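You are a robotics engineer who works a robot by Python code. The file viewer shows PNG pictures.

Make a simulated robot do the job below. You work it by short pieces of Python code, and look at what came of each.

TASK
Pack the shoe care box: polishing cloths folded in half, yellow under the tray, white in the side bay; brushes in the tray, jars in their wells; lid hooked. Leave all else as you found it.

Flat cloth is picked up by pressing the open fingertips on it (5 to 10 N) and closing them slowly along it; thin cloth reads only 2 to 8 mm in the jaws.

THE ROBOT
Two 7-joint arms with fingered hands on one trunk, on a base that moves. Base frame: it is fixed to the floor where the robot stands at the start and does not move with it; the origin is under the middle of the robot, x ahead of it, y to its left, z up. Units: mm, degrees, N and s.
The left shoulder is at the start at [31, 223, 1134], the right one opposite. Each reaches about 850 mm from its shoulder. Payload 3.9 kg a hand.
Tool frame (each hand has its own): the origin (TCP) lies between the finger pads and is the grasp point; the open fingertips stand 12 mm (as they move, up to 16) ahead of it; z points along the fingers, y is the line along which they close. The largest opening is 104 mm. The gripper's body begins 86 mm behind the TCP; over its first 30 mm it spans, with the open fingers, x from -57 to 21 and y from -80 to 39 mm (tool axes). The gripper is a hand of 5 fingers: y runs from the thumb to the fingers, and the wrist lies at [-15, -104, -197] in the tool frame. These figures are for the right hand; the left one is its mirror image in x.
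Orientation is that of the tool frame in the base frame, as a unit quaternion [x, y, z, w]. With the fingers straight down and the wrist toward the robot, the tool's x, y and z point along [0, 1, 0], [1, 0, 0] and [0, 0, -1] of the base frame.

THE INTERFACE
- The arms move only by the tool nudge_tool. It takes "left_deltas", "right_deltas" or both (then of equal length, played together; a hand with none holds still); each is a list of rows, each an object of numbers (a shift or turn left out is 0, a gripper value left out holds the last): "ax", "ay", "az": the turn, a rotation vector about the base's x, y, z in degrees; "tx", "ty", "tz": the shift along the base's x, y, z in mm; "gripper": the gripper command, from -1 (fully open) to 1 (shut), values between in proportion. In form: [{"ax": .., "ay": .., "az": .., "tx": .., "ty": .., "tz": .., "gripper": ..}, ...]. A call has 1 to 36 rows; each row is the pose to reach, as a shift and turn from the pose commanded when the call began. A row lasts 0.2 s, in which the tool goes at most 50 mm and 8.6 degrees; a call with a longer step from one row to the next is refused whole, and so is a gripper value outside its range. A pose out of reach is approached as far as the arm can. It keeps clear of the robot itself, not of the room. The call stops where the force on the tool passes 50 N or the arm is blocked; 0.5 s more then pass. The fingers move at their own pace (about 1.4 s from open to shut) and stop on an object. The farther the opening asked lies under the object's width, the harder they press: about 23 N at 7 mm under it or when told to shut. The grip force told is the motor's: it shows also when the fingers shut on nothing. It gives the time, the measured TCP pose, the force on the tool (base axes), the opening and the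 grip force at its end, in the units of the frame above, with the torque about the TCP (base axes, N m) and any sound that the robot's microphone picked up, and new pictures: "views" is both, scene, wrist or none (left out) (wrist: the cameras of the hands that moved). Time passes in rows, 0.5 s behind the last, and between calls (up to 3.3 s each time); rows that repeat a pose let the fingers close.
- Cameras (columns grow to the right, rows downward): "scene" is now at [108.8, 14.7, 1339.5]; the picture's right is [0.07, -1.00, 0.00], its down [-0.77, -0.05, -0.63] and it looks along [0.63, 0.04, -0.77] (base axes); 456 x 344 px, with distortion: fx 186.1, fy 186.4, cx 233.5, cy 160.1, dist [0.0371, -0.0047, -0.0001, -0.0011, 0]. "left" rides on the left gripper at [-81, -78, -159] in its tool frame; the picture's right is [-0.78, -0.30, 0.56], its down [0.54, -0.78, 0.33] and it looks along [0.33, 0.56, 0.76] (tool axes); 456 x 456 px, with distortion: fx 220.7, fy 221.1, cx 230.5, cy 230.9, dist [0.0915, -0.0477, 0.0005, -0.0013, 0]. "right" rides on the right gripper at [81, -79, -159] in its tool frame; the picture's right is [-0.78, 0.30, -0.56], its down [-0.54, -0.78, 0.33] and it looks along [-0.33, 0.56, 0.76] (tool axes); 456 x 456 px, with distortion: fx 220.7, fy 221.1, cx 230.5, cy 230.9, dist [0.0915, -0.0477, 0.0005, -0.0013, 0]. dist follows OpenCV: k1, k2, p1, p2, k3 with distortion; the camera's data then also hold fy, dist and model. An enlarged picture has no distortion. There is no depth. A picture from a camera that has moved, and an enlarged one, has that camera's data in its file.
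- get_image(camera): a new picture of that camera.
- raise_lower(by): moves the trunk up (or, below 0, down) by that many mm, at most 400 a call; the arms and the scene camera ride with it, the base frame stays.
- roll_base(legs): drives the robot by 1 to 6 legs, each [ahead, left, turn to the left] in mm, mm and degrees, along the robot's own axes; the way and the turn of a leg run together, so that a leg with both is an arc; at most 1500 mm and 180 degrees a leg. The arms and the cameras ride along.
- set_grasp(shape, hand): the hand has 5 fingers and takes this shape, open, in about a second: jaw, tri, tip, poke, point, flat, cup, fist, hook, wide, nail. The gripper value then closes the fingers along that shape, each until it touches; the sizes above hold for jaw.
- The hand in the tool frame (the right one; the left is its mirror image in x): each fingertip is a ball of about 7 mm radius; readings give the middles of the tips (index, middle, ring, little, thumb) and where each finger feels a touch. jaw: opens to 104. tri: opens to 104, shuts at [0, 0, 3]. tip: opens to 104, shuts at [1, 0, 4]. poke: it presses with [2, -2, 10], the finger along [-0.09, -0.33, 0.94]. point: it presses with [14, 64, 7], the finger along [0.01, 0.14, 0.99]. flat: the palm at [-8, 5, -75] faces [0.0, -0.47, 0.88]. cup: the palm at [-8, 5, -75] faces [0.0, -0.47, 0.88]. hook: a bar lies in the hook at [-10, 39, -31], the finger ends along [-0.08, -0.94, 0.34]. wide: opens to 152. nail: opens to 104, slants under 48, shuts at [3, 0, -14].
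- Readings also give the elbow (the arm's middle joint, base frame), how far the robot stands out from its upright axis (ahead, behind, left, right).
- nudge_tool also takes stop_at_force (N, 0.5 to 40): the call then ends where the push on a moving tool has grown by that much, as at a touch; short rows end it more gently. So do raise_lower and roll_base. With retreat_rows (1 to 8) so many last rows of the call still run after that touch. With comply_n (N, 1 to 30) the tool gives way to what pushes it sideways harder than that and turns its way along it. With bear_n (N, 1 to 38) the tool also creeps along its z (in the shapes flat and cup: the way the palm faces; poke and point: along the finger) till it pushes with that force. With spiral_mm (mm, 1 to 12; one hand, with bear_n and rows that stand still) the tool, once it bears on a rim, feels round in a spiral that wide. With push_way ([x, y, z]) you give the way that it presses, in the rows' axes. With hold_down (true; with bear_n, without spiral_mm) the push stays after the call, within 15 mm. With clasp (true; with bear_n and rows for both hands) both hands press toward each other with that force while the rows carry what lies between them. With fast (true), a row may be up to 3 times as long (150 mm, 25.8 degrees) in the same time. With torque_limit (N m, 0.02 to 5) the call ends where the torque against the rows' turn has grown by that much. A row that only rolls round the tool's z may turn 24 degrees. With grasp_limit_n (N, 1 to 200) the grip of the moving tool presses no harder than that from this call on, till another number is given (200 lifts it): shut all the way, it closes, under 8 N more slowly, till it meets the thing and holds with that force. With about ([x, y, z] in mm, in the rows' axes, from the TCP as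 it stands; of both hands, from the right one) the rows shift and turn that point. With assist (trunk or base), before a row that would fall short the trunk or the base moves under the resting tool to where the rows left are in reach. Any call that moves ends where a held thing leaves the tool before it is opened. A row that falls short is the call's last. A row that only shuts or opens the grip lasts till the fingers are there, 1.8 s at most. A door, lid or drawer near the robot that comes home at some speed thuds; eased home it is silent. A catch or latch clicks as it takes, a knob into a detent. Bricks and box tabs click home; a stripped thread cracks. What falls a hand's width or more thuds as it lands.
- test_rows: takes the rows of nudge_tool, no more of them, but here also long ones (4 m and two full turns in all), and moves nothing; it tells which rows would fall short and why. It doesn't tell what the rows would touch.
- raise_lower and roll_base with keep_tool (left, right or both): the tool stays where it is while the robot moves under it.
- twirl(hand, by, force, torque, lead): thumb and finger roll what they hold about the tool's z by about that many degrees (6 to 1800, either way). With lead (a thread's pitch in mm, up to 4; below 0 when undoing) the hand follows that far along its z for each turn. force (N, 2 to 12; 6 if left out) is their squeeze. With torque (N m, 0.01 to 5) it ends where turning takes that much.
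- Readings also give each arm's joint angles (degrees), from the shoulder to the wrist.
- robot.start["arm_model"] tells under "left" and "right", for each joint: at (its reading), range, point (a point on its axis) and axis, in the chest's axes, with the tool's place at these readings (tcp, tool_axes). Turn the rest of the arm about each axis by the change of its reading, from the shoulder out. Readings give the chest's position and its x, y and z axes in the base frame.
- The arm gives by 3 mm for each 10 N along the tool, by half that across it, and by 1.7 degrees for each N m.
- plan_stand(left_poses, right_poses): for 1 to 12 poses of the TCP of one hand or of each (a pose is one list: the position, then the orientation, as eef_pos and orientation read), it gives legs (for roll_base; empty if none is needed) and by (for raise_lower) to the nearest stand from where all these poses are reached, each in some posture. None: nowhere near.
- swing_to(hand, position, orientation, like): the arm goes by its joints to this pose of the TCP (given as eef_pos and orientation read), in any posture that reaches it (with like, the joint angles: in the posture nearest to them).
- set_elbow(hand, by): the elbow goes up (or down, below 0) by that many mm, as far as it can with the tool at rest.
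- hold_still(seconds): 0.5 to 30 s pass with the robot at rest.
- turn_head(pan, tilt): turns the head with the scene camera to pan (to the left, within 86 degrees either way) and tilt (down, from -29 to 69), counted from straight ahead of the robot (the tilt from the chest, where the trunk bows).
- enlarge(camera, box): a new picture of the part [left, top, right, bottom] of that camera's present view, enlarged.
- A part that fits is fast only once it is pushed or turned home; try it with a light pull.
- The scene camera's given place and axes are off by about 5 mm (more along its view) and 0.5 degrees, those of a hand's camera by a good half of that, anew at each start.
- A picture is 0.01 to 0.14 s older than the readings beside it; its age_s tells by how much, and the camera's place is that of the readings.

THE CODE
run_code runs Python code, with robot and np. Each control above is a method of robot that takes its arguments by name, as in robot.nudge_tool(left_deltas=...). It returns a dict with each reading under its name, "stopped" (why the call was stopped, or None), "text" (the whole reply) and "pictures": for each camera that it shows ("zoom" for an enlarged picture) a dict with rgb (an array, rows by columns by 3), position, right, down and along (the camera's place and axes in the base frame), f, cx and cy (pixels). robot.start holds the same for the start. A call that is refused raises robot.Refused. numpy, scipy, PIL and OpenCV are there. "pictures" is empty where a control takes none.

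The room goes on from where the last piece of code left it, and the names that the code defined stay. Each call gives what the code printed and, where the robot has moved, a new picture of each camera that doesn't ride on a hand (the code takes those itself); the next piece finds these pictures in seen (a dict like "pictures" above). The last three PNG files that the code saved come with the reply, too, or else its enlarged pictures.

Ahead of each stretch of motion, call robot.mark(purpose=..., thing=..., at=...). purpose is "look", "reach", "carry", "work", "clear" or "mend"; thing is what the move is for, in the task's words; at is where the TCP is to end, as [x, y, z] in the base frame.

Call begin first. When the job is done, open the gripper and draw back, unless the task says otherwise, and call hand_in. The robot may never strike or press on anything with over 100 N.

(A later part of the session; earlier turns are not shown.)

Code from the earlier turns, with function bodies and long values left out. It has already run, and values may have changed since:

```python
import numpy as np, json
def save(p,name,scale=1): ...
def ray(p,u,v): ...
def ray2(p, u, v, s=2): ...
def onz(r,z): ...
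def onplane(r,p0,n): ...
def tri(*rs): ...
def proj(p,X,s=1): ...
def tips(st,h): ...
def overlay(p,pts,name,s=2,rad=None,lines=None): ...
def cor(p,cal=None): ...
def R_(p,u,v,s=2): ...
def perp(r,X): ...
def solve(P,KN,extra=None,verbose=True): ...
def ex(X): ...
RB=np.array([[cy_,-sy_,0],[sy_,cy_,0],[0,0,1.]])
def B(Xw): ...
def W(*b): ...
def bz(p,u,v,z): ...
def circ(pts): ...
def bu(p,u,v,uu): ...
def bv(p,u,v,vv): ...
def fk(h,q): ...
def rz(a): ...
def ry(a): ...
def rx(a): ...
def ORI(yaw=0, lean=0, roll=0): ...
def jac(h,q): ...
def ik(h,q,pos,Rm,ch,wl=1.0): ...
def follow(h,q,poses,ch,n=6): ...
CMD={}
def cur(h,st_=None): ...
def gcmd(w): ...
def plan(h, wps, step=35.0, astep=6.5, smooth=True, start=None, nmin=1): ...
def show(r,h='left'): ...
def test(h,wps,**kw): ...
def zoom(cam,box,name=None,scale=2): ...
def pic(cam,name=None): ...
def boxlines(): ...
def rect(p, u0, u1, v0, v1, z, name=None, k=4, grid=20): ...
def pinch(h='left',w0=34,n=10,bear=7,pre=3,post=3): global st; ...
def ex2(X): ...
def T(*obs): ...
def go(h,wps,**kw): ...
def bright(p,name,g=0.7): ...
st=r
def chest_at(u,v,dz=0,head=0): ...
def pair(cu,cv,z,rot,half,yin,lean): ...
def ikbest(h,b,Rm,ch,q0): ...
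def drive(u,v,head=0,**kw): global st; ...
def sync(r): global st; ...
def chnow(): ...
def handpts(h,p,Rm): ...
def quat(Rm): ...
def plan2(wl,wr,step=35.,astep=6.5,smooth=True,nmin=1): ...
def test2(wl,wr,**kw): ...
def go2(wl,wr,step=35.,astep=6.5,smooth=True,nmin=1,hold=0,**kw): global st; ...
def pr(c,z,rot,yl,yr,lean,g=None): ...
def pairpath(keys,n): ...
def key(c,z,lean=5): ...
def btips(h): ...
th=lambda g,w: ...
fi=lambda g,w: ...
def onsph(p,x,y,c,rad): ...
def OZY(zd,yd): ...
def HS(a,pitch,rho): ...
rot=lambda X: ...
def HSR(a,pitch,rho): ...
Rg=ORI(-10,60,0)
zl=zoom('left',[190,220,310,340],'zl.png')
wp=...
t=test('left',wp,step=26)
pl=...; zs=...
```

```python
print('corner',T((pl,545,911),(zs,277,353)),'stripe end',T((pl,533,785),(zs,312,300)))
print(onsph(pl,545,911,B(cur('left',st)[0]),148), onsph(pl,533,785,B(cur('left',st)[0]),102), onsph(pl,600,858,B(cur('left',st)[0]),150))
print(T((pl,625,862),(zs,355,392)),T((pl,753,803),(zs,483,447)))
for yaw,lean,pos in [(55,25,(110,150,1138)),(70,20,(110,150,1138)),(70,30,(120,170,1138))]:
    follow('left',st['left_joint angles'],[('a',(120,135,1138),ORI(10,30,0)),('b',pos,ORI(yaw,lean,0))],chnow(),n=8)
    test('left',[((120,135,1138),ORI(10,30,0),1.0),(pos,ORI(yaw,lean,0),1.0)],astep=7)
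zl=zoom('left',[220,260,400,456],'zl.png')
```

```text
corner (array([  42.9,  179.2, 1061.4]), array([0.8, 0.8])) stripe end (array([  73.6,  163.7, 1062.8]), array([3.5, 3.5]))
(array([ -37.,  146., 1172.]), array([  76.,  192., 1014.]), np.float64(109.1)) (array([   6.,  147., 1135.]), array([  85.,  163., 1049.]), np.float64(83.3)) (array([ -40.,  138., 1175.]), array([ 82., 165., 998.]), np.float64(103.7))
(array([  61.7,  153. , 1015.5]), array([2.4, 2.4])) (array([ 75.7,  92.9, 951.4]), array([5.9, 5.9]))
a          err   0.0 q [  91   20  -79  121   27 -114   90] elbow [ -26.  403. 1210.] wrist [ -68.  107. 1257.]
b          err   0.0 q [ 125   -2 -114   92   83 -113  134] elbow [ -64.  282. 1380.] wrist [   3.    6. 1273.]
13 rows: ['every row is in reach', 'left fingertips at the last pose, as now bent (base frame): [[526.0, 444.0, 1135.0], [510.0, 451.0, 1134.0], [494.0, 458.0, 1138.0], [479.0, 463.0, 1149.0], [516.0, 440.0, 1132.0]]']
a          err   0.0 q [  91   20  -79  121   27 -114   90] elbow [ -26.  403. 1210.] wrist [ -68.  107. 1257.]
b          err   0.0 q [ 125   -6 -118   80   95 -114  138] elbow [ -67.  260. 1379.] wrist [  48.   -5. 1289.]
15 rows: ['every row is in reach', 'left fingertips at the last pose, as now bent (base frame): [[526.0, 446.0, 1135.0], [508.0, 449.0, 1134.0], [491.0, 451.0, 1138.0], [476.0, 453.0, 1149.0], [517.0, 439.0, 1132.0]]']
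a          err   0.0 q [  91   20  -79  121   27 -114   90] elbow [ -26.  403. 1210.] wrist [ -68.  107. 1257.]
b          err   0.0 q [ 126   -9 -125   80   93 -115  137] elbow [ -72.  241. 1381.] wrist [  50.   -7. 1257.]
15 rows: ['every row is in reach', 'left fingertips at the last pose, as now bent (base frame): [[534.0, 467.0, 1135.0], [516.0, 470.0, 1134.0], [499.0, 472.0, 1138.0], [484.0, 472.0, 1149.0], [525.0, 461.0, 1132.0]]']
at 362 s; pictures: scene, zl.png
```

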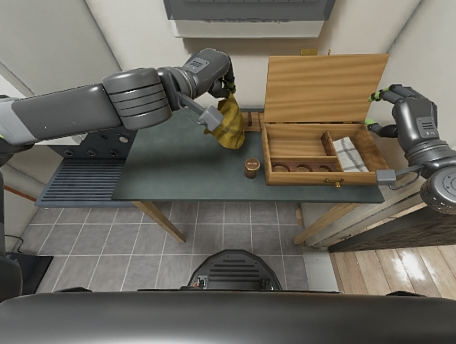

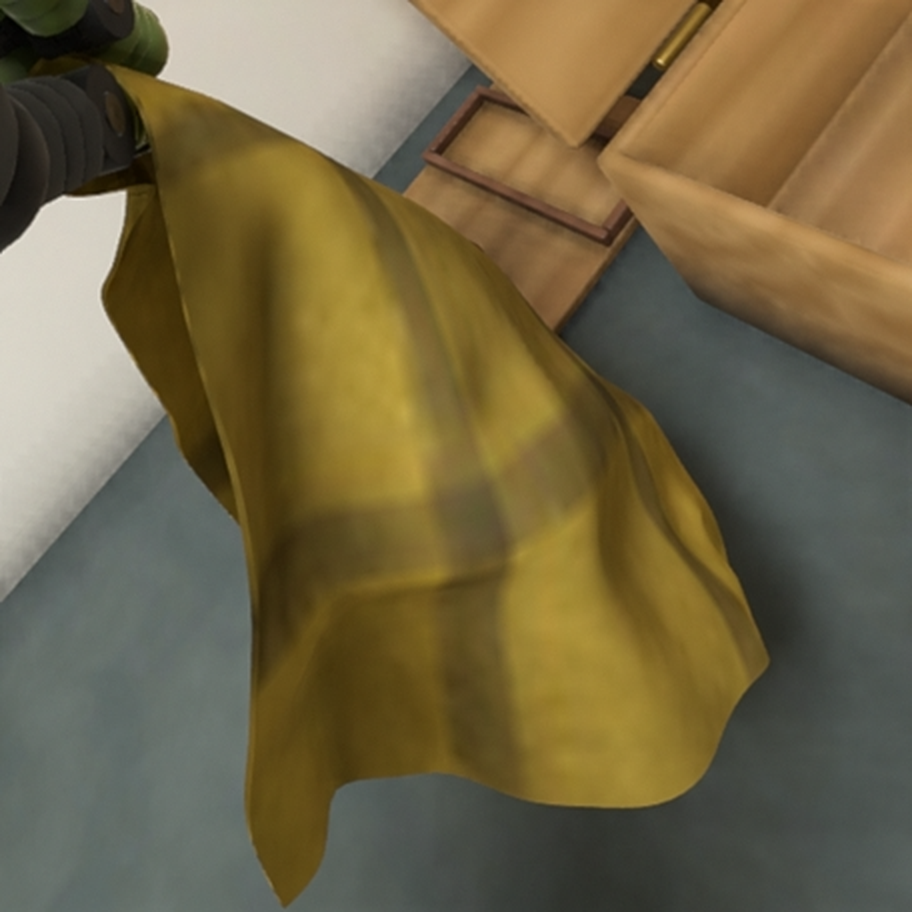

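```python
LT=np.array([135,135,1092.]); rel=rz(110)@np.array([-61,63,-77.]); GA=LT+rel; print(GA.round(), np.degrees(np.arctan2(rel[1],rel[0])))
a=64; Rr=HSR(a,-24,72); zr_=RB.T@Rr[:,2]
wl=[((125,128,1118),ORI(15,30,0),1.0),(tuple(LT),ORI(78,22,0),1.0)]
wr=[((75,-130,1070),HSR(35,-28,35),gcmd(38)),(tuple(GA-80*zr_),Rr,gcmd(36))]
test2(wl+wl[1:],wr+[(tuple(GA+15*zr_),Rr,gcmd(36))],astep=7)
follow('left',st['left_joint angles'],[('a',w[0],w[1]) for w in wl],chnow(),n=8)
follow('right',st['right_joint angles'],[('a',w[0],w[1]) for w in wr]+[('g',GA+15*zr_,Rr)],chnow(),n=8)
print('camR',B(W(wr[1][0])+Rr@np.array([81,-79,-159])).round(),'camL',B(W(LT)+wl[1][1]@np.array([-81,-78,-159])).round())
```

```text
[  97.   56. 1015.] -115.92404535277272
19 rows: ['every row is in reach']
a          err   0.0 q [  94   16  -87  117   29 -115   99] elbow [ -22.  384. 1225.] wrist [ -60.   84. 1237.]
a          err   0.0 q [ 117  -14 -125   64   97 -115  138] elbow [ -55.  213. 1333.] wrist [  94.  -32. 1237.]
a          err   0.0 q [  93   82 -125  138  -50  -51  152] elbow [-279. -457. 1191.] wrist [-128. -223. 1072.]
a          err   0.0 q [  84   65 -114  137  -30  -48  167] elbow [-189. -424. 1173.] wrist [-107. -149. 1075.]
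g          err   0.0 q [  69   47 -100  125  -27  -53  160] elbow [-124. -361. 1107.] wrist [ -69.  -71. 1037.]
camR [ -80.  -77. 1160.] camL [ 187.  -11. 1210.]
at 362 s; pictures: scene
```

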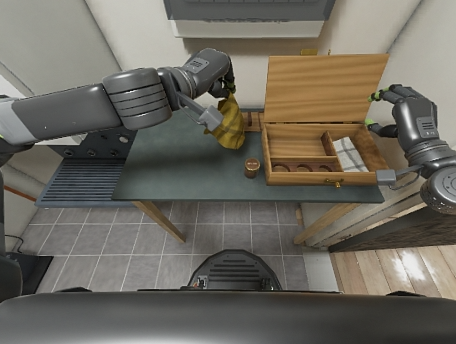

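```python
LT=np.array([130,158,1090.]); GA=LT+rel
a=60; Rr=HSR(a,-26,66); zr_=RB.T@Rr[:,2]
wl=[((122,138,1116),ORI(15,30,0),1.0),(tuple(LT),ORI(76,22,0),1.0)]
wr=[((72,-115,1072),HSR(33,-28,32),gcmd(38)),(tuple(GA-78*zr_),Rr,gcmd(36))]
o,_=plan2(wl,wr,30,7); t=robot.test_rows(**o); print(t['text'][:100])
if 'every row' in t['text']:
    robot.mark(purpose='mend',thing='yellow polishing cloth',at=W(GA).tolist())
    r=go2(wl,wr,step=30,astep=7)
    pl=pic('left','l.png'); py=pic('right','r.png'); zs=zoom('scene',[180,80,290,200],'zs.png')
```

```text
every row is in reach
left fingertips at the last pose, as now bent (base frame): [[545.0, 457.0, 10
left B [ 128.4  158.4 1090.3] z [ 0.09  0.36 -0.93] y [0.22 0.9  0.37] F [-0.1 -1.8 -0.6] w 0.0 gf 12.2 elbow [ -50.  253. 1343.] q [ 118   -9 -122   75   94 -115  144] stop: None
    left joints allow a turn about the tool's z of: [240.0, -30.0]
    right joints allow a turn about the tool's z of: [20.0, -160.0]
right B [  54.1   17.4 1047.3] z [ 0.45  0.78 -0.44] y [ 0.88 -0.3   0.37] F [ 0.   0.1 -0.9] w 37.0 gf 0.1 elbow [-161. -399. 1170.] q [  82   60 -113  141  -28  -58  159]
at 368 s; pictures: scene, l.png, r.png, zs.png
```

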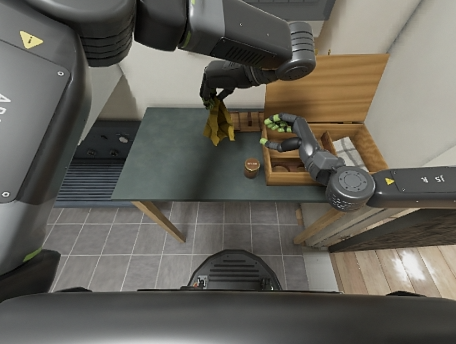

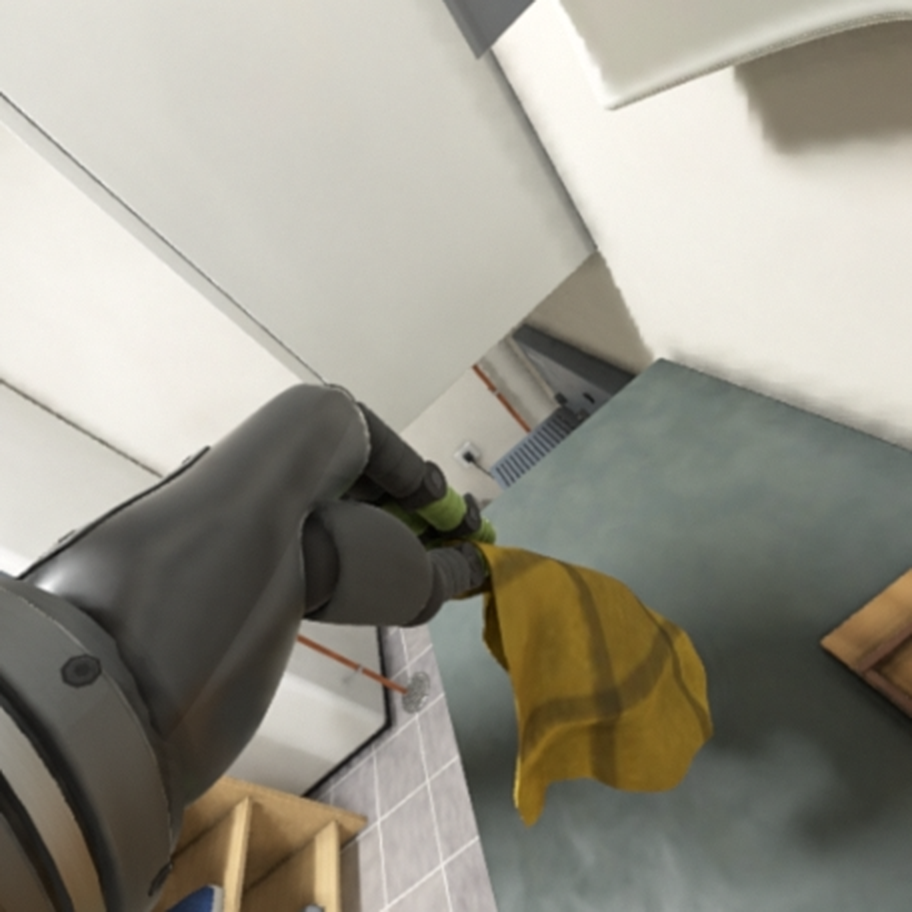

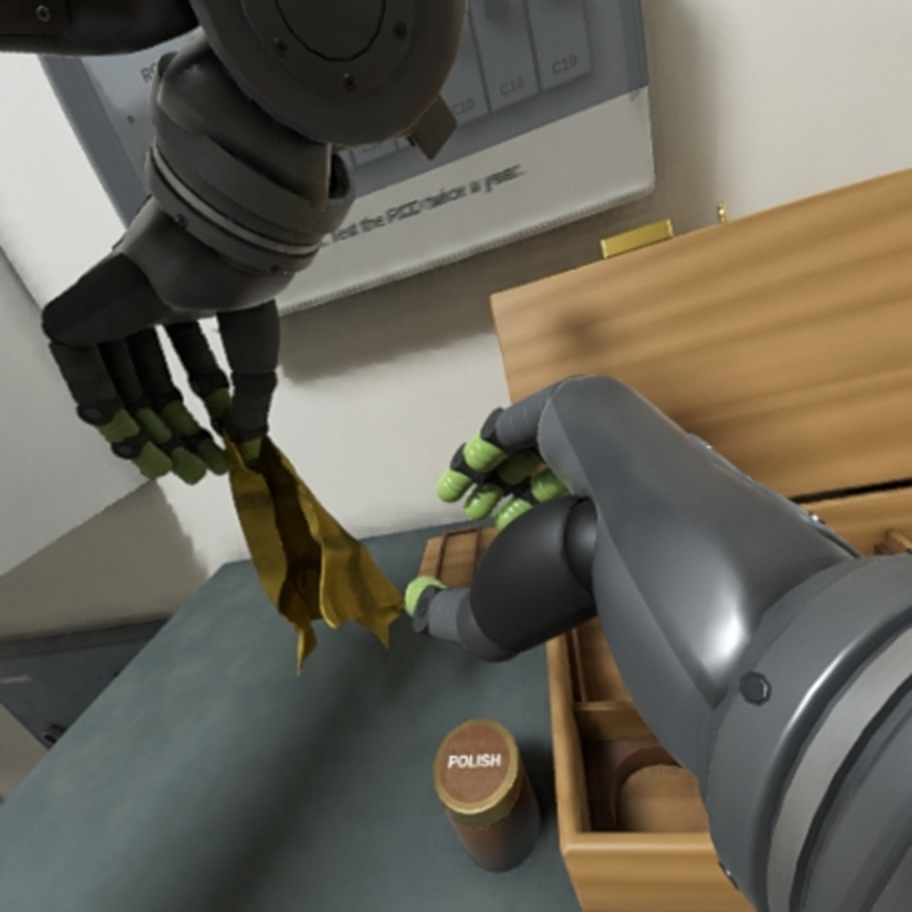

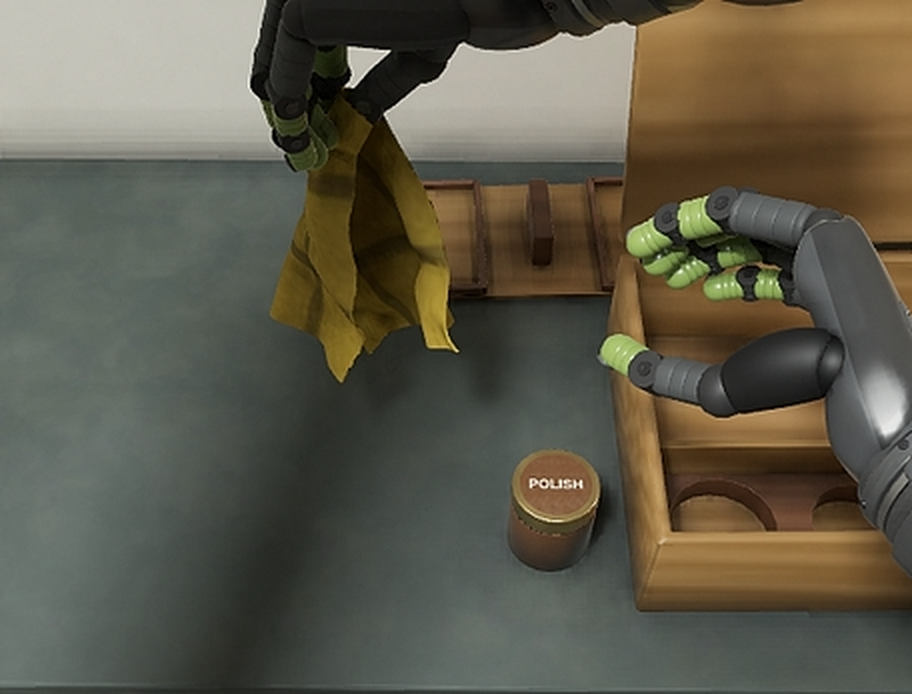

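```python
zr=zoom('right',[105,210,235,340],'zr.png'); zs=zoom('scene',[200,90,255,152],'zs.png'); zl=zoom('left',[220,265,380,425],'zl.png')
```

```text
at 373 s; pictures: zr.png, zs.png, zl.png
```

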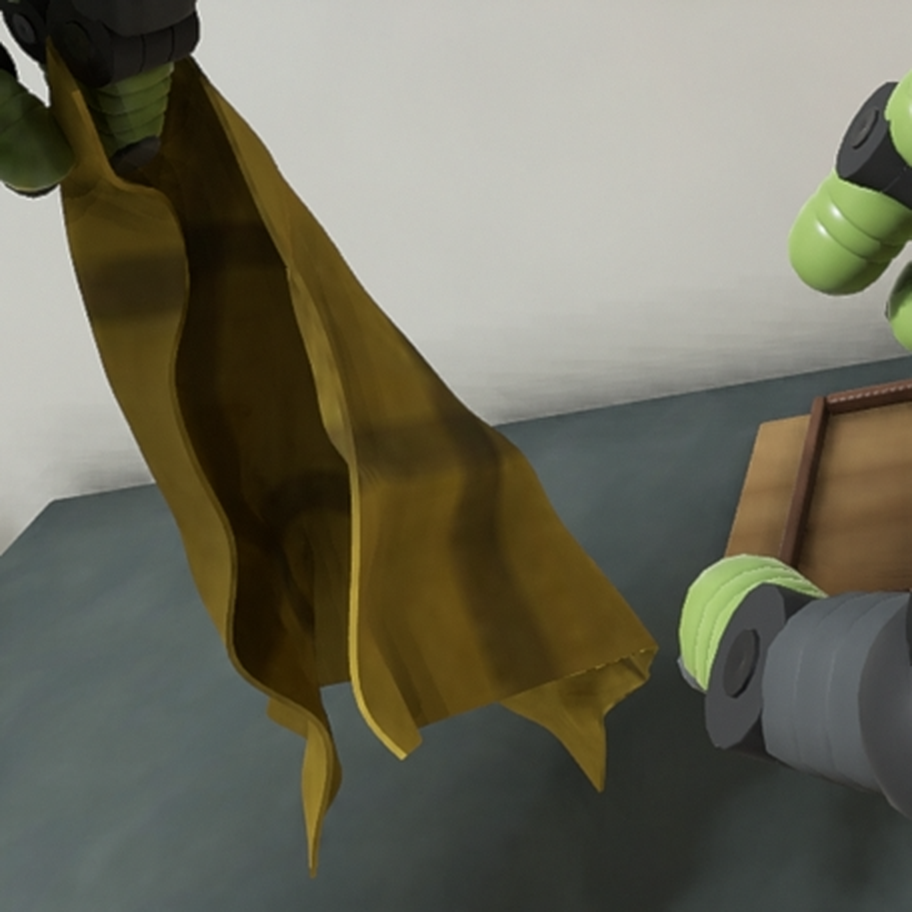

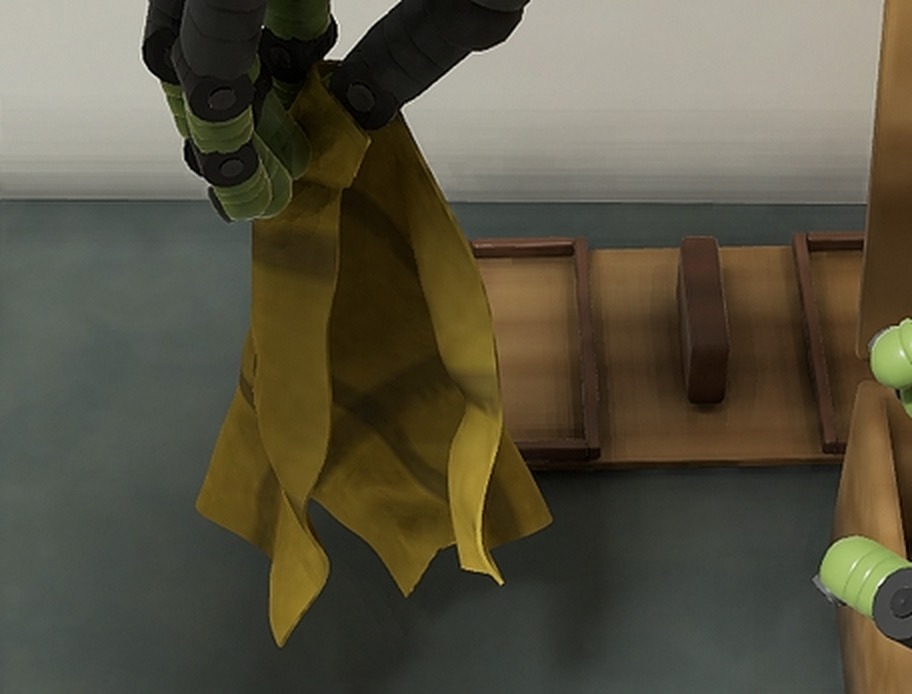

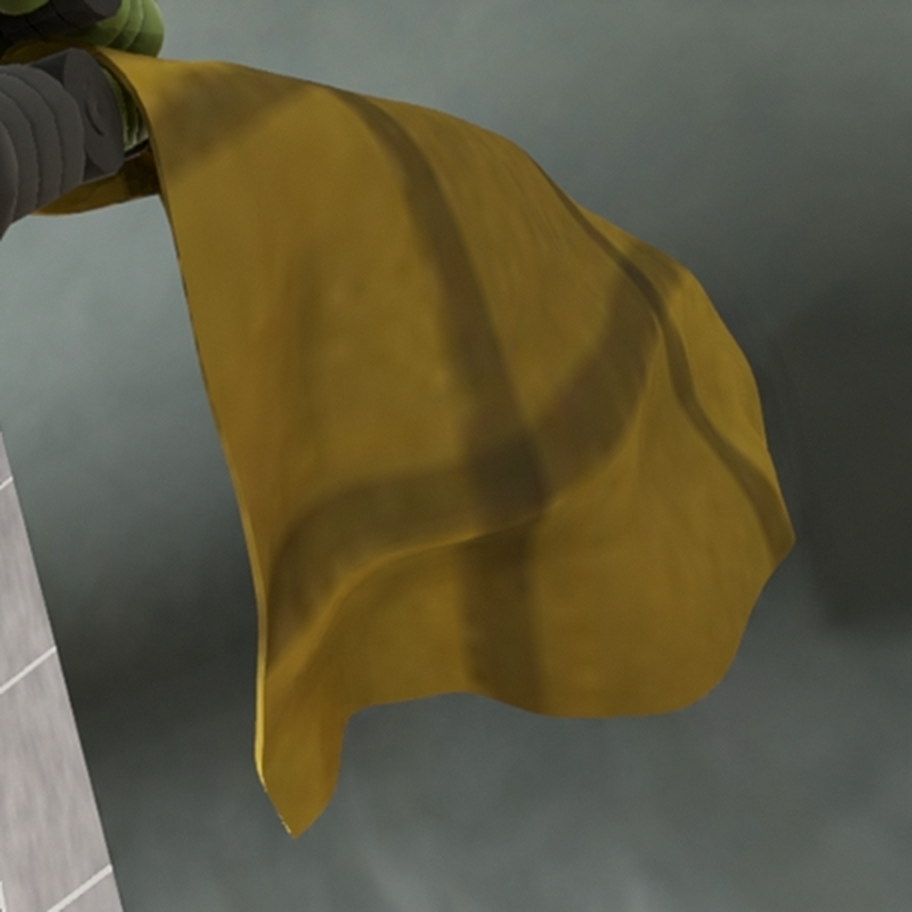

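```python
print('tip',T((zr,403,757),(zs,503,584),(zl,293,836)))
print('e1',T((zr,357,690),(zs,485,545)),T((zr,356,690),(zl,257,755)),'e2',T((zr,355,580),(zl,262,700)),T((zr,355,580),(zs,496,460)))
print('stripe',T((zr,351,460),(zs,500,390),(zl,262,620)),'up',T((zr,322,400),(zl,235,470)),T((zr,290,265),(zl,175,230)))
print('side',T((zr,421,735),(zs,463,566),(zl,345,725)),'side stripe',T((zr,520,692),(zl,505,705)),'cross',T((zr,478,445),(zl,505,490)))
print('lowest',T((zr,601,792),(zs,408,597)),'other',T((zr,313,877),(zs,281,646)))
```

```text
tip (array([ 69.9, 109.1, 987.1]), array([3.1, 2.5, 5.4]))
e1 (array([  72.4,  115.9, 1000.8]), array([0.2, 0.2])) (array([ 73.8, 113.7, 998.9]), array([3.4, 3.4])) e2 (array([  84.2,  112.8, 1012.5]), array([3.2, 3.2])) (array([  83.8,  113.8, 1016.6]), array([2.3, 2.3]))
stripe (array([  96.8,  112.5, 1029. ]), array([2.7, 1.5, 2.5])) up (array([ 106.4,  124.6, 1035.6]), array([1.3, 1.3])) (array([ 125.1,  138.3, 1057.8]), array([8.6, 8.6]))
side (array([ 83.4, 119.3, 978.2]), array([0.9, 3.1, 3.5])) side stripe (array([105.2, 111.3, 966. ]), array([2.1, 2.1])) cross (array([ 132.9,  117.2, 1003.5]), array([0.3, 0.3]))
lowest (array([151.4, 143.4, 886.4]), array([2.6, 2.6])) other (array([100.5, 177. , 925.1]), array([2.2, 2.2]))
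at 373 s; pictures: none, as the robot has not moved
```

```python
print('B edge',T((zr,232,600),(zs,329,440)),T((zr,178,390),(zs,333,300)))
GA=np.array([98,114,1004.])
for a,p_,rho in [(35,-32,75),(30,-32,68),(25,-32,62)]:
    Rr=HSR(a,p_,rho); zr_=RB.T@Rr[:,2]; ap=np.array([0.86,0.2,-0.47])
    wp=[(tuple(GA-50*ap),Rr,gcmd(34)),(tuple(GA),Rr,gcmd(32))]
    test('right',wp,step=18,astep=6); follow('right',st['right_joint angles'],[('a',w[0],w[1]) for w in wp],chnow()); print((RB.T@Rr).round(2).T,'cam',B(W(GA)+Rr@np.array([81,-79,-159])).round())
```

```text
B edge (array([ 105.1,  158.5, 1000.1]), array([2.7, 2.7])) (array([ 116. ,  155.3, 1039.5]), array([2.6, 2.6]))
8 rows: ['every row is in reach', 'right fingertips at the last pose, as now bent (base frame): [[536.0, 398.0, 1013.0], [532.0, 389.0, 999.0], [527.0, 378.0, 987.0], [517.0, 362.0, 982.0], [497.0, 428.0, 997.0]]']
a          err   0.0 q [  59   17  -91  131  -18 -115  143] elbow [ -70. -213. 1033.] wrist [-158.   72. 1087.]
a          err   0.0 q [  54   18  -86  122  -20 -104  141] elbow [ -85. -215. 1013.] wrist [-115.   82. 1064.]
[[ 0.27  0.51  0.82]
 [ 0.67 -0.71  0.22]
 [ 0.69  0.49 -0.53]] cam [ -43.  134. 1137.]
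9 rows: ['every row is in reach', 'right fingertips at the last pose, as now bent (base frame): [[535.0, 399.0, 1015.0], [532.0, 389.0, 1002.0], [528.0, 376.0, 990.0], [517.0, 360.0, 986.0], [498.0, 427.0, 995.0]]']
a          err   0.0 q [  53   16  -88  129  -28 -115  132] elbow [ -88. -203. 1004.] wrist [-161.   82. 1078.]
a          err   0.0 q [  46   16  -81  120  -30 -103  130] elbow [-109. -202.  980.] wrist [-118.   92. 1054.]
[[ 0.24  0.57  0.79]
 [ 0.64 -0.7   0.32]
 [ 0.73  0.42 -0.53]] cam [ -50.  148. 1127.]
9 rows: ['every row is in reach', 'right fingertips at the last pose, as now bent (base frame): [[534.0, 399.0, 1017.0], [532.0, 388.0, 1004.0], [527.0, 375.0, 993.0], [517.0, 359.0, 990.0], [499.0, 427.0, 993.0]]']
a          err   0.0 q [  48   14  -86  127  -36 -115  124] elbow [-101. -192.  985.] wrist [-164.   92. 1070.]
a          err   0.0 q [  41   13  -78  118  -38 -102  122] elbow [-126. -188.  960.] wrist [-121.  102. 1046.]
[[ 0.23  0.62  0.75]
 [ 0.6  -0.7   0.4 ]
 [ 0.77  0.36 -0.53]] cam [ -53.  162. 1117.]
at 378 s; pictures: scene
```

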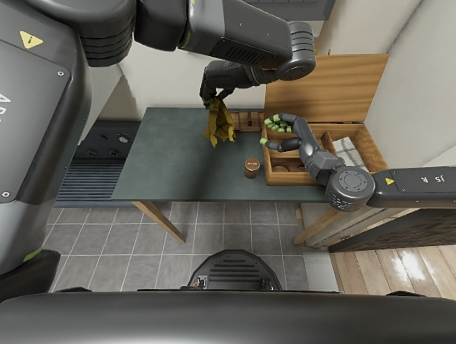

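```python
Rr=HSR(35,-32,75)
wp=[(tuple(GA-46*ap+[0,-2,0]),Rr,gcmd(36)),(tuple(GA),Rr,gcmd(32))]
robot.mark(purpose='mend',thing='yellow polishing cloth',at=W(GA).tolist())
r=go('right',wp,step=18,astep=6); print(btips('right'))
zr=zoom('right',[140,195,290,345],'zr.png'); zs=zoom('scene',[200,90,265,160],'zs.png'); zl=zoom('left',[220,265,400,445],'zl.png')
```

```text
right B [ 100.7  116.1 1003.8] z [ 0.69  0.49 -0.53] y [ 0.67 -0.71  0.22] F [-0.5  1.  -0.8] w 33.2 gf 0.1 elbow [ -79. -211. 1027.] q [  56   19  -86  122  -17 -104  142] stop: None
    right joints allow a turn about the tool's z of: [50.0, -190.0]
[[ 120.  104. 1011.]
 [ 116.   96.  998.]
 [ 110.   85.  986.]
 [  98.   70.  981.]
 [  87.  134.  997.]]
at 381 s; pictures: scene, zr.png, zs.png, zl.png
```

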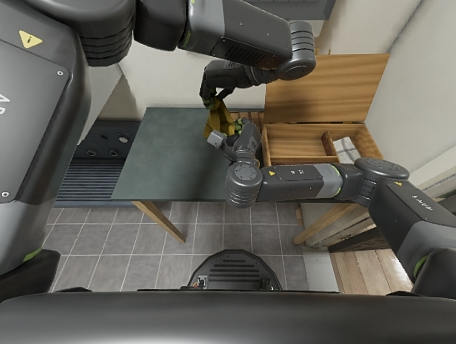

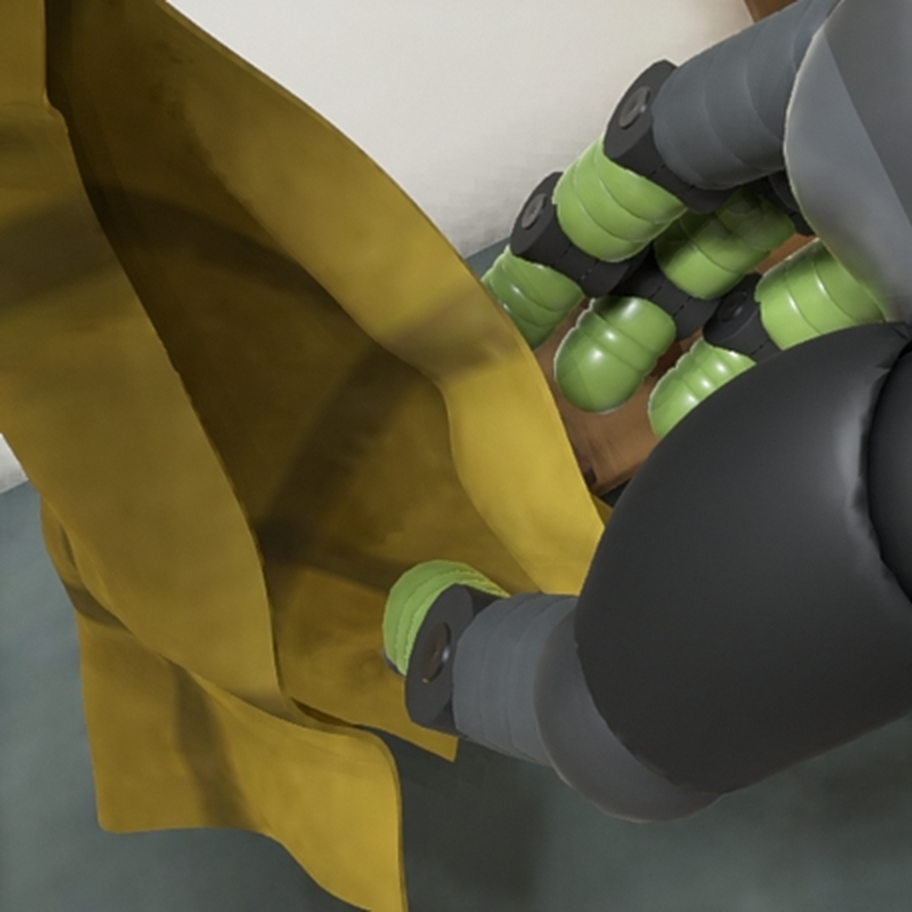

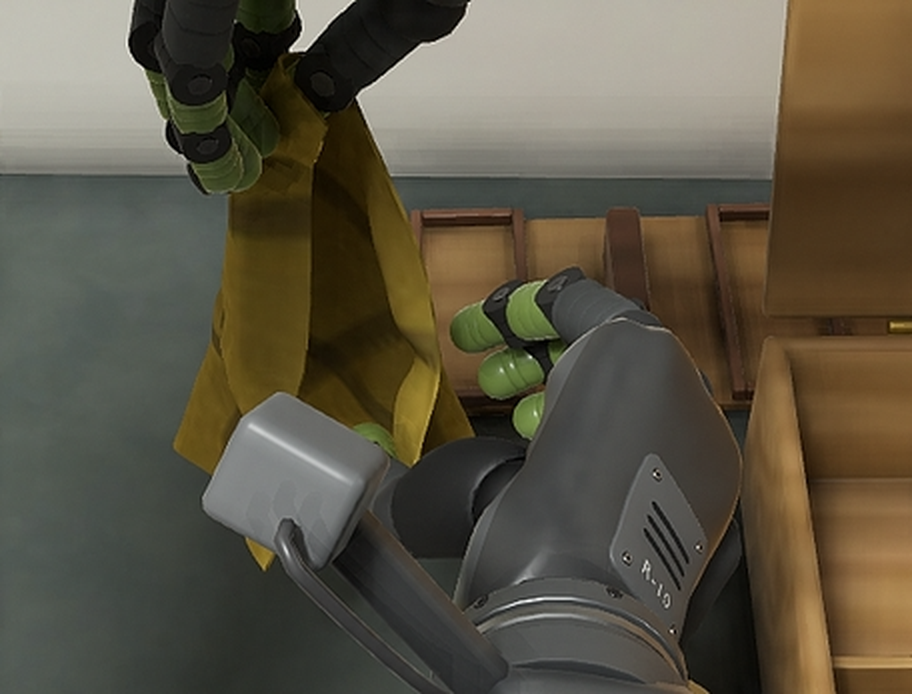

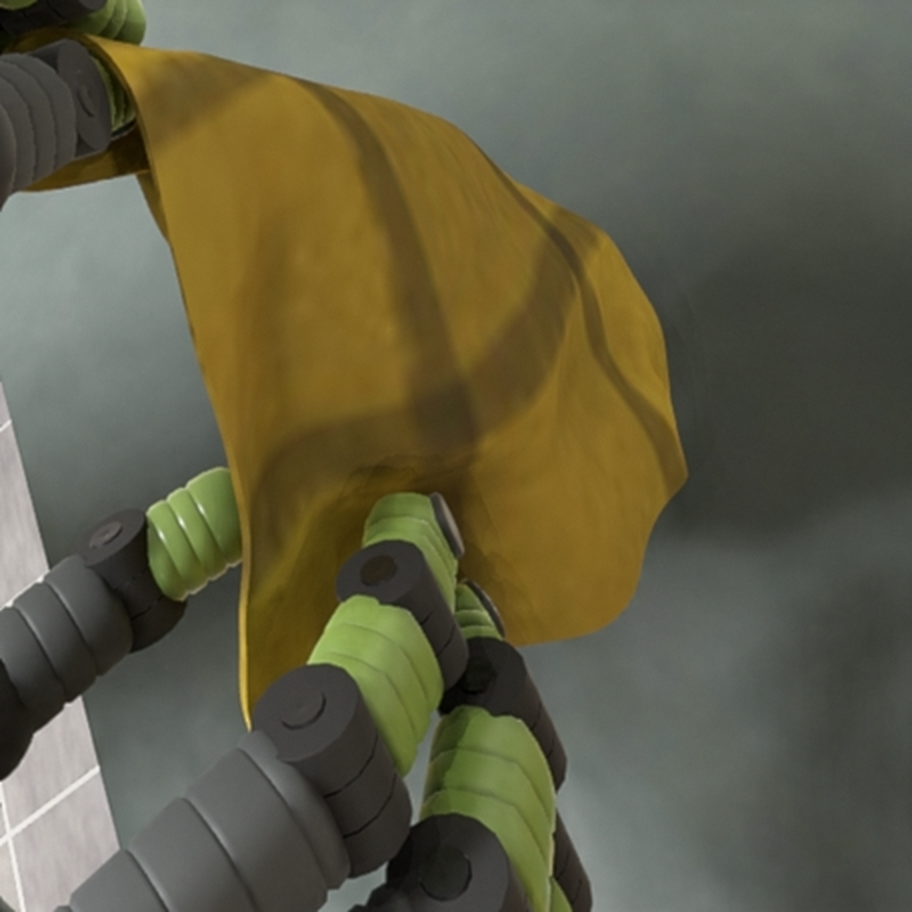

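```python
print(CMD)
p=pic('scene','s.png'); p=pic('right','r.png'); p=pic('left','l.png')
```

```text
{'left': (array([ 537.6,  455. , 1090.3]), array([[-0.99,  0.13,  0.06],
       [ 0.15,  0.92,  0.37],
       [-0.  ,  0.37, -0.93]]), 1.0), 'right': (array([ 514.1,  410.2, 1003.8]), array([[ 0.22,  0.73,  0.64],
       [ 0.53, -0.65,  0.55],
       [ 0.82,  0.22, -0.53]]), 0.3846153846153846)}
at 385 s; pictures: s.png, r.png, l.png
```

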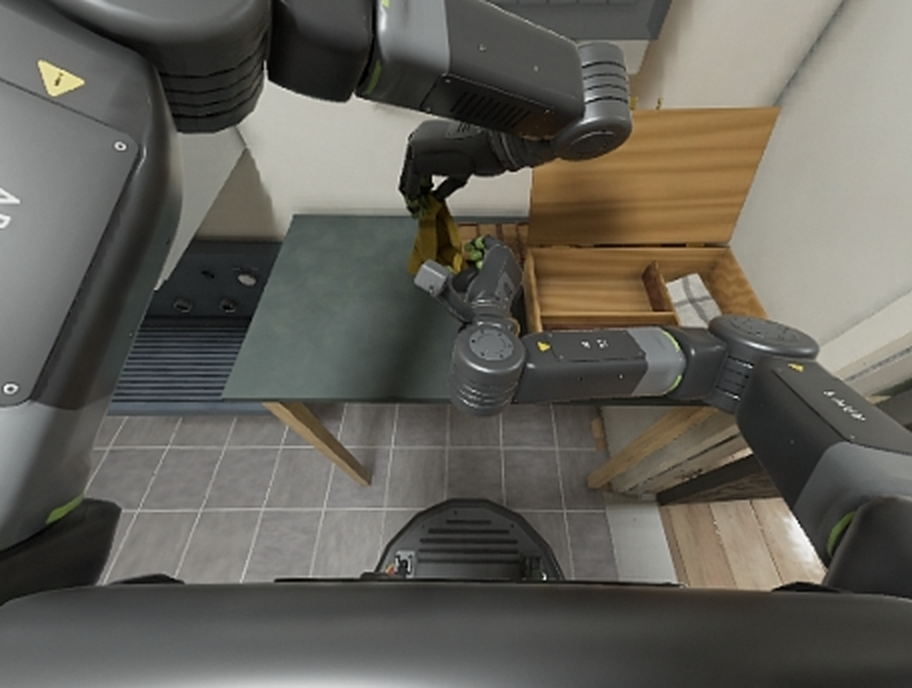

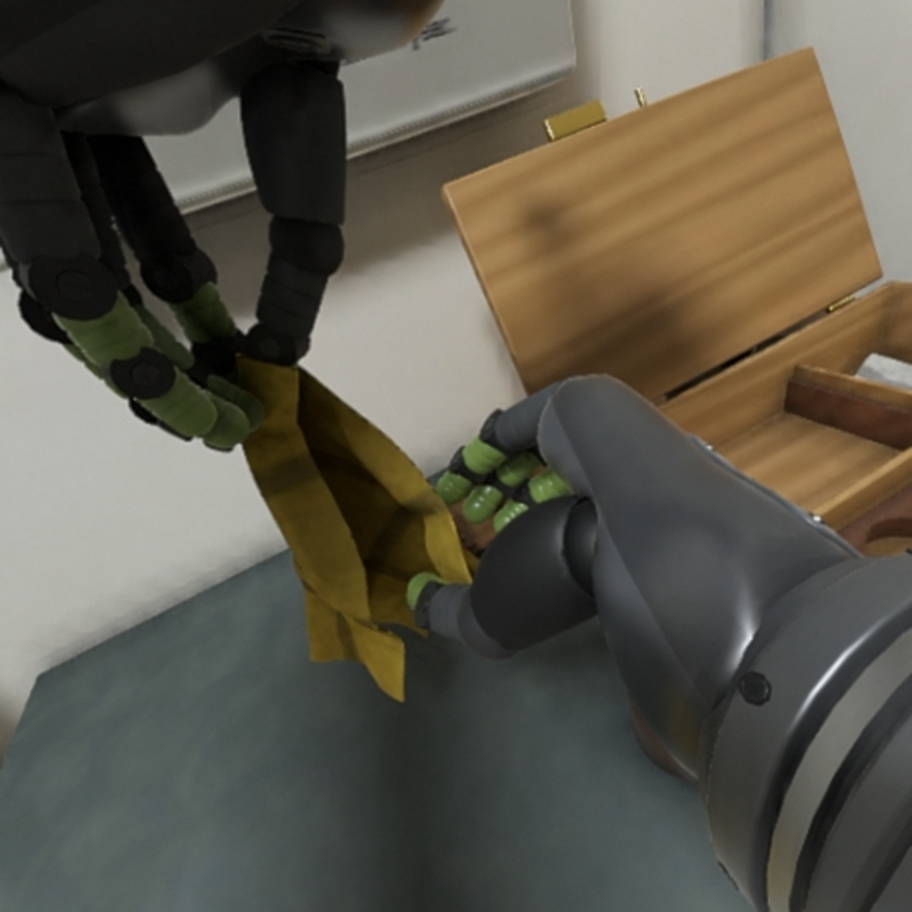

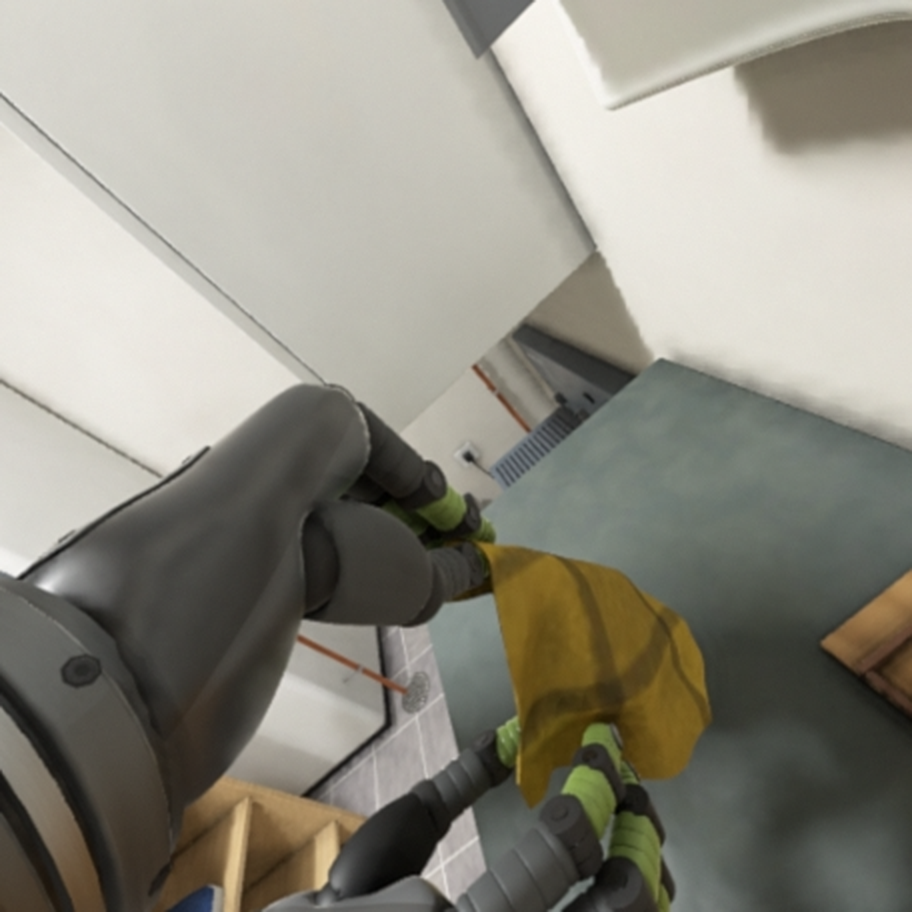

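```python
robot.mark(purpose='reach',thing='yellow polishing cloth (second corner)',at=[float(x) for x in W(tuple(GA))])
r=go('right',[(tuple(GA),Rr,1.0)],nmin=3,hold=3,grasp_limit_n=12)
p=pic('right','r.png'); p=pic('left','l.png')
```

```text
right B [  98.   111.9 1004.5] z [ 0.69  0.49 -0.53] y [ 0.67 -0.71  0.22] F [0.7 0.8 0.3] w 0.0 gf 0.1 elbow [ -79. -213. 1028.] q [  56   19  -86  123  -17 -105  142] stop: None
    left_mean force: [0.03, 0.11, -0.28]
    right_mean force: [-0.21, -0.23, -0.02]
    right joints allow a turn about the tool's z of: [50.0, -190.0]
at 387 s; pictures: scene, r.png, l.png
```

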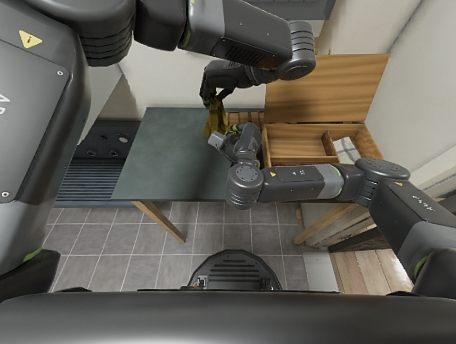

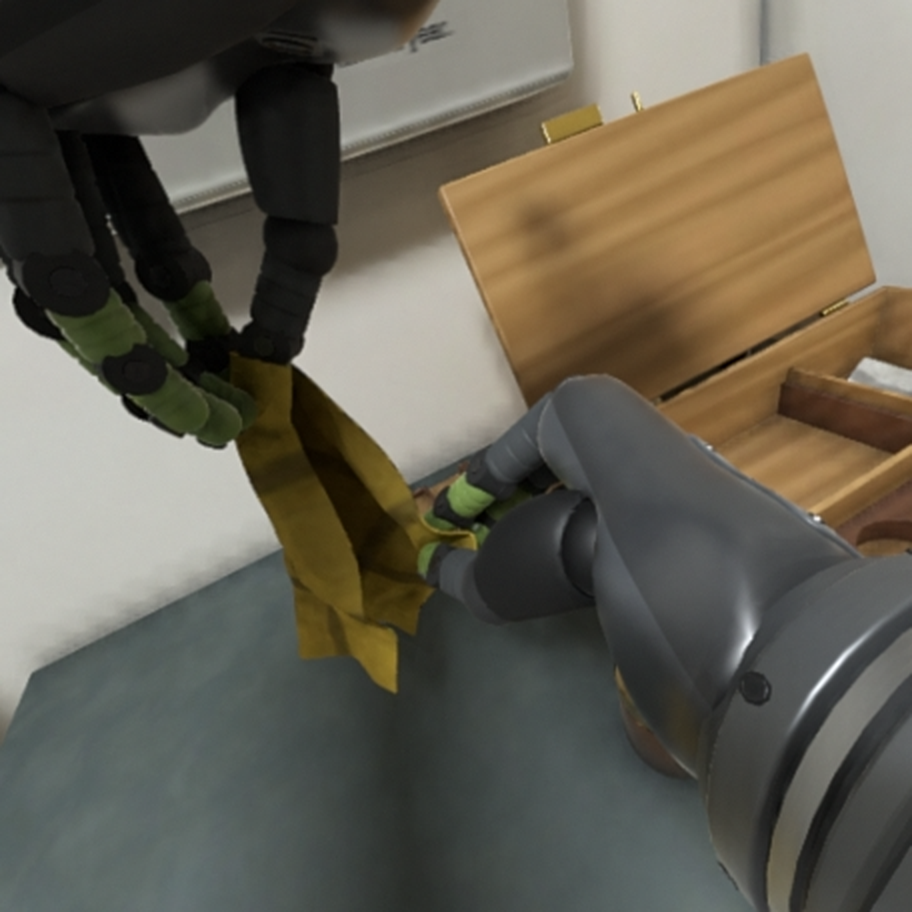

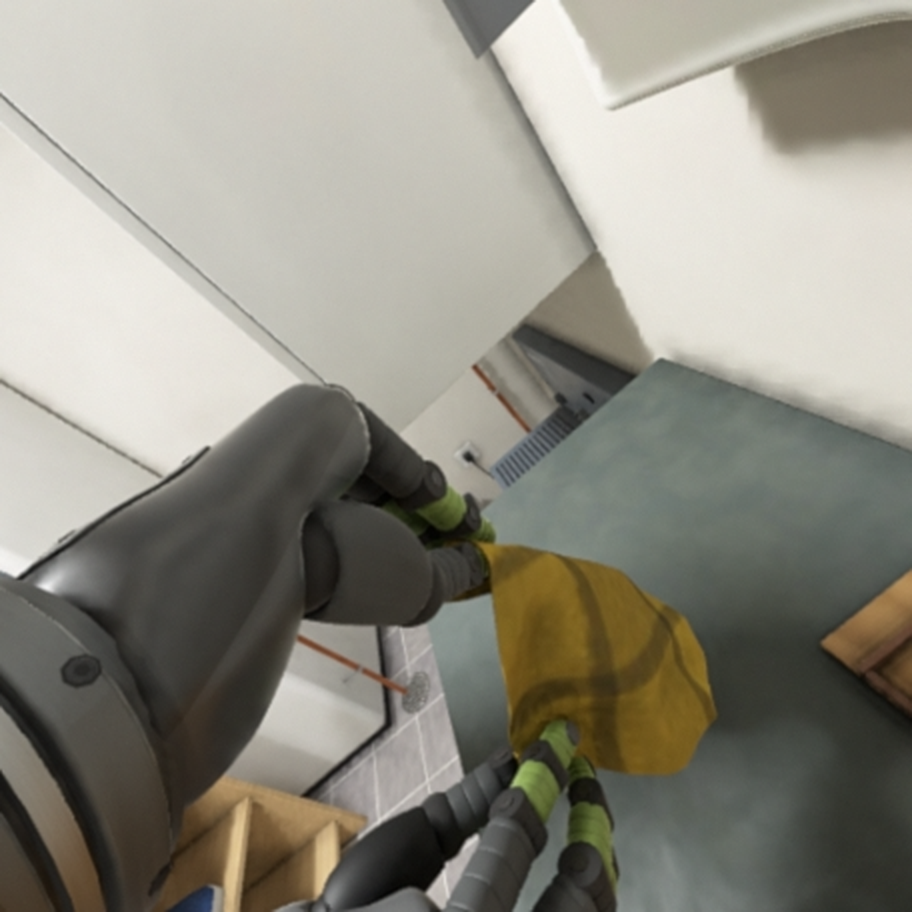

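```python
ql=st['left_joint angles']; qr=st['right_joint angles']
print(np.round(ql),np.round(qr))
ql2=follow('left',ql,[('a',(120,150,1105),ORI(30,22)),('b',(105,140,1115),ORI(-30,25))],chnow())
qr2=follow('right',qr,[('a',(95,70,1050),ORI(-5,45)),('b',(105,18,1115),ORI(30,25))],chnow())
for bu_,bv_ in [(-361,102),(-361,0),(-361,-60),(-330,-40),(-400,-60)]:
    print('base',bu_,bv_)
    ch=chest_at(bu_,bv_,70)
    follow('left',ql2,[('top',(95,-62,1100),ORI(-30,25)),('td',(95,-62,1020),ORI(-30,25)),('rear',(175,-62,935),ORI(-30,30)),('end',(110,-62,888),ORI(-30,15))],ch)
    follow('right',qr2,[('top',(95,-185,1100),ORI(30,25)),('td',(95,-185,1020),ORI(30,25)),('rear',(175,-185,935),ORI(30,30)),('end',(110,-185,888),ORI(30,15))],ch)
```

```text
[ 118.   -9. -122.   75.   94. -115.  144.] [  56.   19.  -86.  123.  -17. -105.  142.]
a          err   0.0 q [ 132    4 -123  110   74  -88  130] elbow [ -85.  318. 1413.] wrist [ -32.   69. 1250.]
b          err   0.0 q [ 136   36 -131  130   33  -39  103] elbow [-135.  488. 1392.] wrist [ -48.  234. 1250.]
a          err   0.0 q [  76   20  -96  128  -10 -114   93] elbow [ -37. -228. 1117.] wrist [-119.   64. 1113.]
b          err   0.0 q [ 92  52 -82 129  46 -57  60] elbow [-122. -381. 1208.] wrist [ -37.  -93. 1247.]
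base -361 102
top        err   0.0 q [ 130   -2 -115  109   45  -55  111] elbow [ -57.  293. 1390.] wrist [ -58.   32. 1235.]
td         err   0.0 q [ 120   -6 -121  109   32  -59  119] elbow [ -30.  274. 1336.] wrist [ -58.   32. 1155.]
rear       err   0.0 q [ 104   -7 -130   91   12  -53  124] elbow [  -6.  270. 1248.] wrist [  13.   38. 1054.]
end        err   0.0 q [ 104  -11 -129   94   30  -51  116] elbow [ -10.  249. 1249.] wrist [ -20.   19. 1053.]
top        err   0.0 q [ 92  90 -83 124  87 -33   7] elbow [-308. -448. 1206.] wrist [ -47. -296. 1232.]
td         err   0.0 q [ 84  89 -91 123  73 -20  12] elbow [-305. -448. 1200.] wrist [ -47. -296. 1152.]
rear       err   0.0 q [ 71  74 -91 103  59  -2  20] elbow [-227. -430. 1161.] wrist [  24. -301. 1051.]
end        err   0.0 q [ 70  77 -92 111  57 -17  22] elbow [-244. -436. 1165.] wrist [ -10. -283. 1049.]
base -361 0
top        err   0.0 q [ 132   15 -120  124   37  -53  112] elbow [ -67.  290. 1394.] wrist [ -58.   32. 1235.]
td         err   0.0 q [ 120   12 -125  124   22  -60  118] elbow [ -29.  275. 1334.] wrist [ -58.   32. 1155.]
rear       err   0.0 q [ 104   12 -130  105    1  -54  122] elbow [  -4.  273. 1245.] wrist [  13.   38. 1054.]
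end        err   0.0 q [ 106    6 -132  109   18  -52  118] elbow [  -3.  243. 1256.] wrist [ -20.   19. 1053.]
top        err   0.0 q [ 92  76 -82 133  58 -41  42] elbow [-230. -536. 1204.] wrist [ -47. -296. 1232.]
td         err   0.0 q [ 80  76 -86 132  37 -34  52] elbow [-231. -535. 1181.] wrist [ -47. -296. 1152.]
rear       err   0.0 q [ 63  63 -81 111  14 -20  62] elbow [-186. -507. 1123.] wrist [  24. -301. 1051.]
end        err   0.0 q [ 69  65 -92 118  28 -31  53] elbow [-187. -512. 1138.] wrist [ -10. -283. 1049.]
base -361 -60
top        err   0.0 q [ 134   26 -124  131   33  -50  109] elbow [ -87.  292. 1389.] wrist [ -58.   32. 1235.]
td         err   0.0 q [ 120   24 -128  130   16  -57  115] elbow [ -46.  282. 1326.] wrist [ -58.   32. 1155.]
rear       err   0.0 q [ 103   23 -130  111   -5  -51  119] elbow [ -20.  277. 1237.] wrist [  13.   38. 1054.]
end        err   0.0 q [ 105   18 -133  115   12  -51  114] elbow [ -13.  249. 1250.] wrist [ -20.   19. 1053.]
top        err   0.0 q [ 92  65 -81 134  48 -51  55] elbow [-171. -571. 1201.] wrist [ -47. -296. 1232.]
td         err   0.0 q [ 79  64 -85 134  29 -45  62] elbow [-175. -570. 1164.] wrist [ -47. -296. 1152.]
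rear       err   0.0 q [ 65  55 -83 113   9 -29  67] elbow [-152. -542. 1107.] wrist [  24. -301. 1051.]
end        err   0.0 q [ 69  56 -91 119  22 -41  61] elbow [-147. -544. 1120.] wrist [ -10. -283. 1049.]
base -330 -40
top        err   0.0 q [ 134   22 -121  134   34  -56  113] elbow [ -51.  288. 1397.] wrist [ -58.   32. 1235.]
td         err   0.0 q [ 121   18 -126  134   18  -64  119] elbow [  -7.  271. 1335.] wrist [ -58.   32. 1155.]
rear       err   0.0 q [ 105   18 -132  115   -3  -58  123] elbow [  18.  271. 1248.] wrist [  13.   38. 1054.]
end        err   0.0 q [ 105   13 -133  119   13  -57  118] elbow [  24.  244. 1251.] wrist [ -20.   19. 1053.]
top        err   0.0 q [ 92  72 -80 140  49 -49  54] elbow [-177. -568. 1202.] wrist [ -47. -296. 1232.]
td         err   0.0 q [ 78  72 -85 139  27 -43  62] elbow [-180. -568. 1172.] wrist [ -47. -296. 1152.]
rear       err   0.0 q [ 63  62 -83 118   5 -29  71] elbow [-148. -542. 1117.] wrist [  24. -301. 1051.]
end        err   0.0 q [ 68  62 -92 125  19 -40  62] elbow [-144. -543. 1127.] wrist [ -10. -283. 1049.]
base -400 -60
top        err   0.0 q [ 133   26 -126  123   33  -44  106] elbow [-120.  289. 1383.] wrist [ -58.   32. 1235.]
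td         err   0.0 q [ 119   25 -127  123   17  -50  111] elbow [ -83.  285. 1320.] wrist [ -58.   32. 1155.]
rear       err   0.0 q [ 101   23 -127  103   -4  -43  116] elbow [ -58.  277. 1227.] wrist [  13.   38. 1054.]
end        err   0.0 q [ 105   18 -133  108   15  -44  112] elbow [ -51.  247. 1249.] wrist [ -20.   19. 1053.]
top        err   0.0 q [ 92  61 -82 126  50 -48  51] elbow [-192. -560. 1200.] wrist [ -47. -296. 1232.]
td         err   0.0 q [ 80  61 -84 126  33 -42  57] elbow [-196. -560. 1163.] wrist [ -47. -296. 1152.]
rear       err   0.0 q [ 66  51 -82 104  16 -26  61] elbow [-171. -527. 1105.] wrist [  24. -301. 1051.]
end        err   0.0 q [ 71  52 -91 111  28 -37  55] elbow [-169. -531. 1120.] wrist [ -10. -283. 1049.]
at 387 s; pictures: none, as the robot has not moved
```

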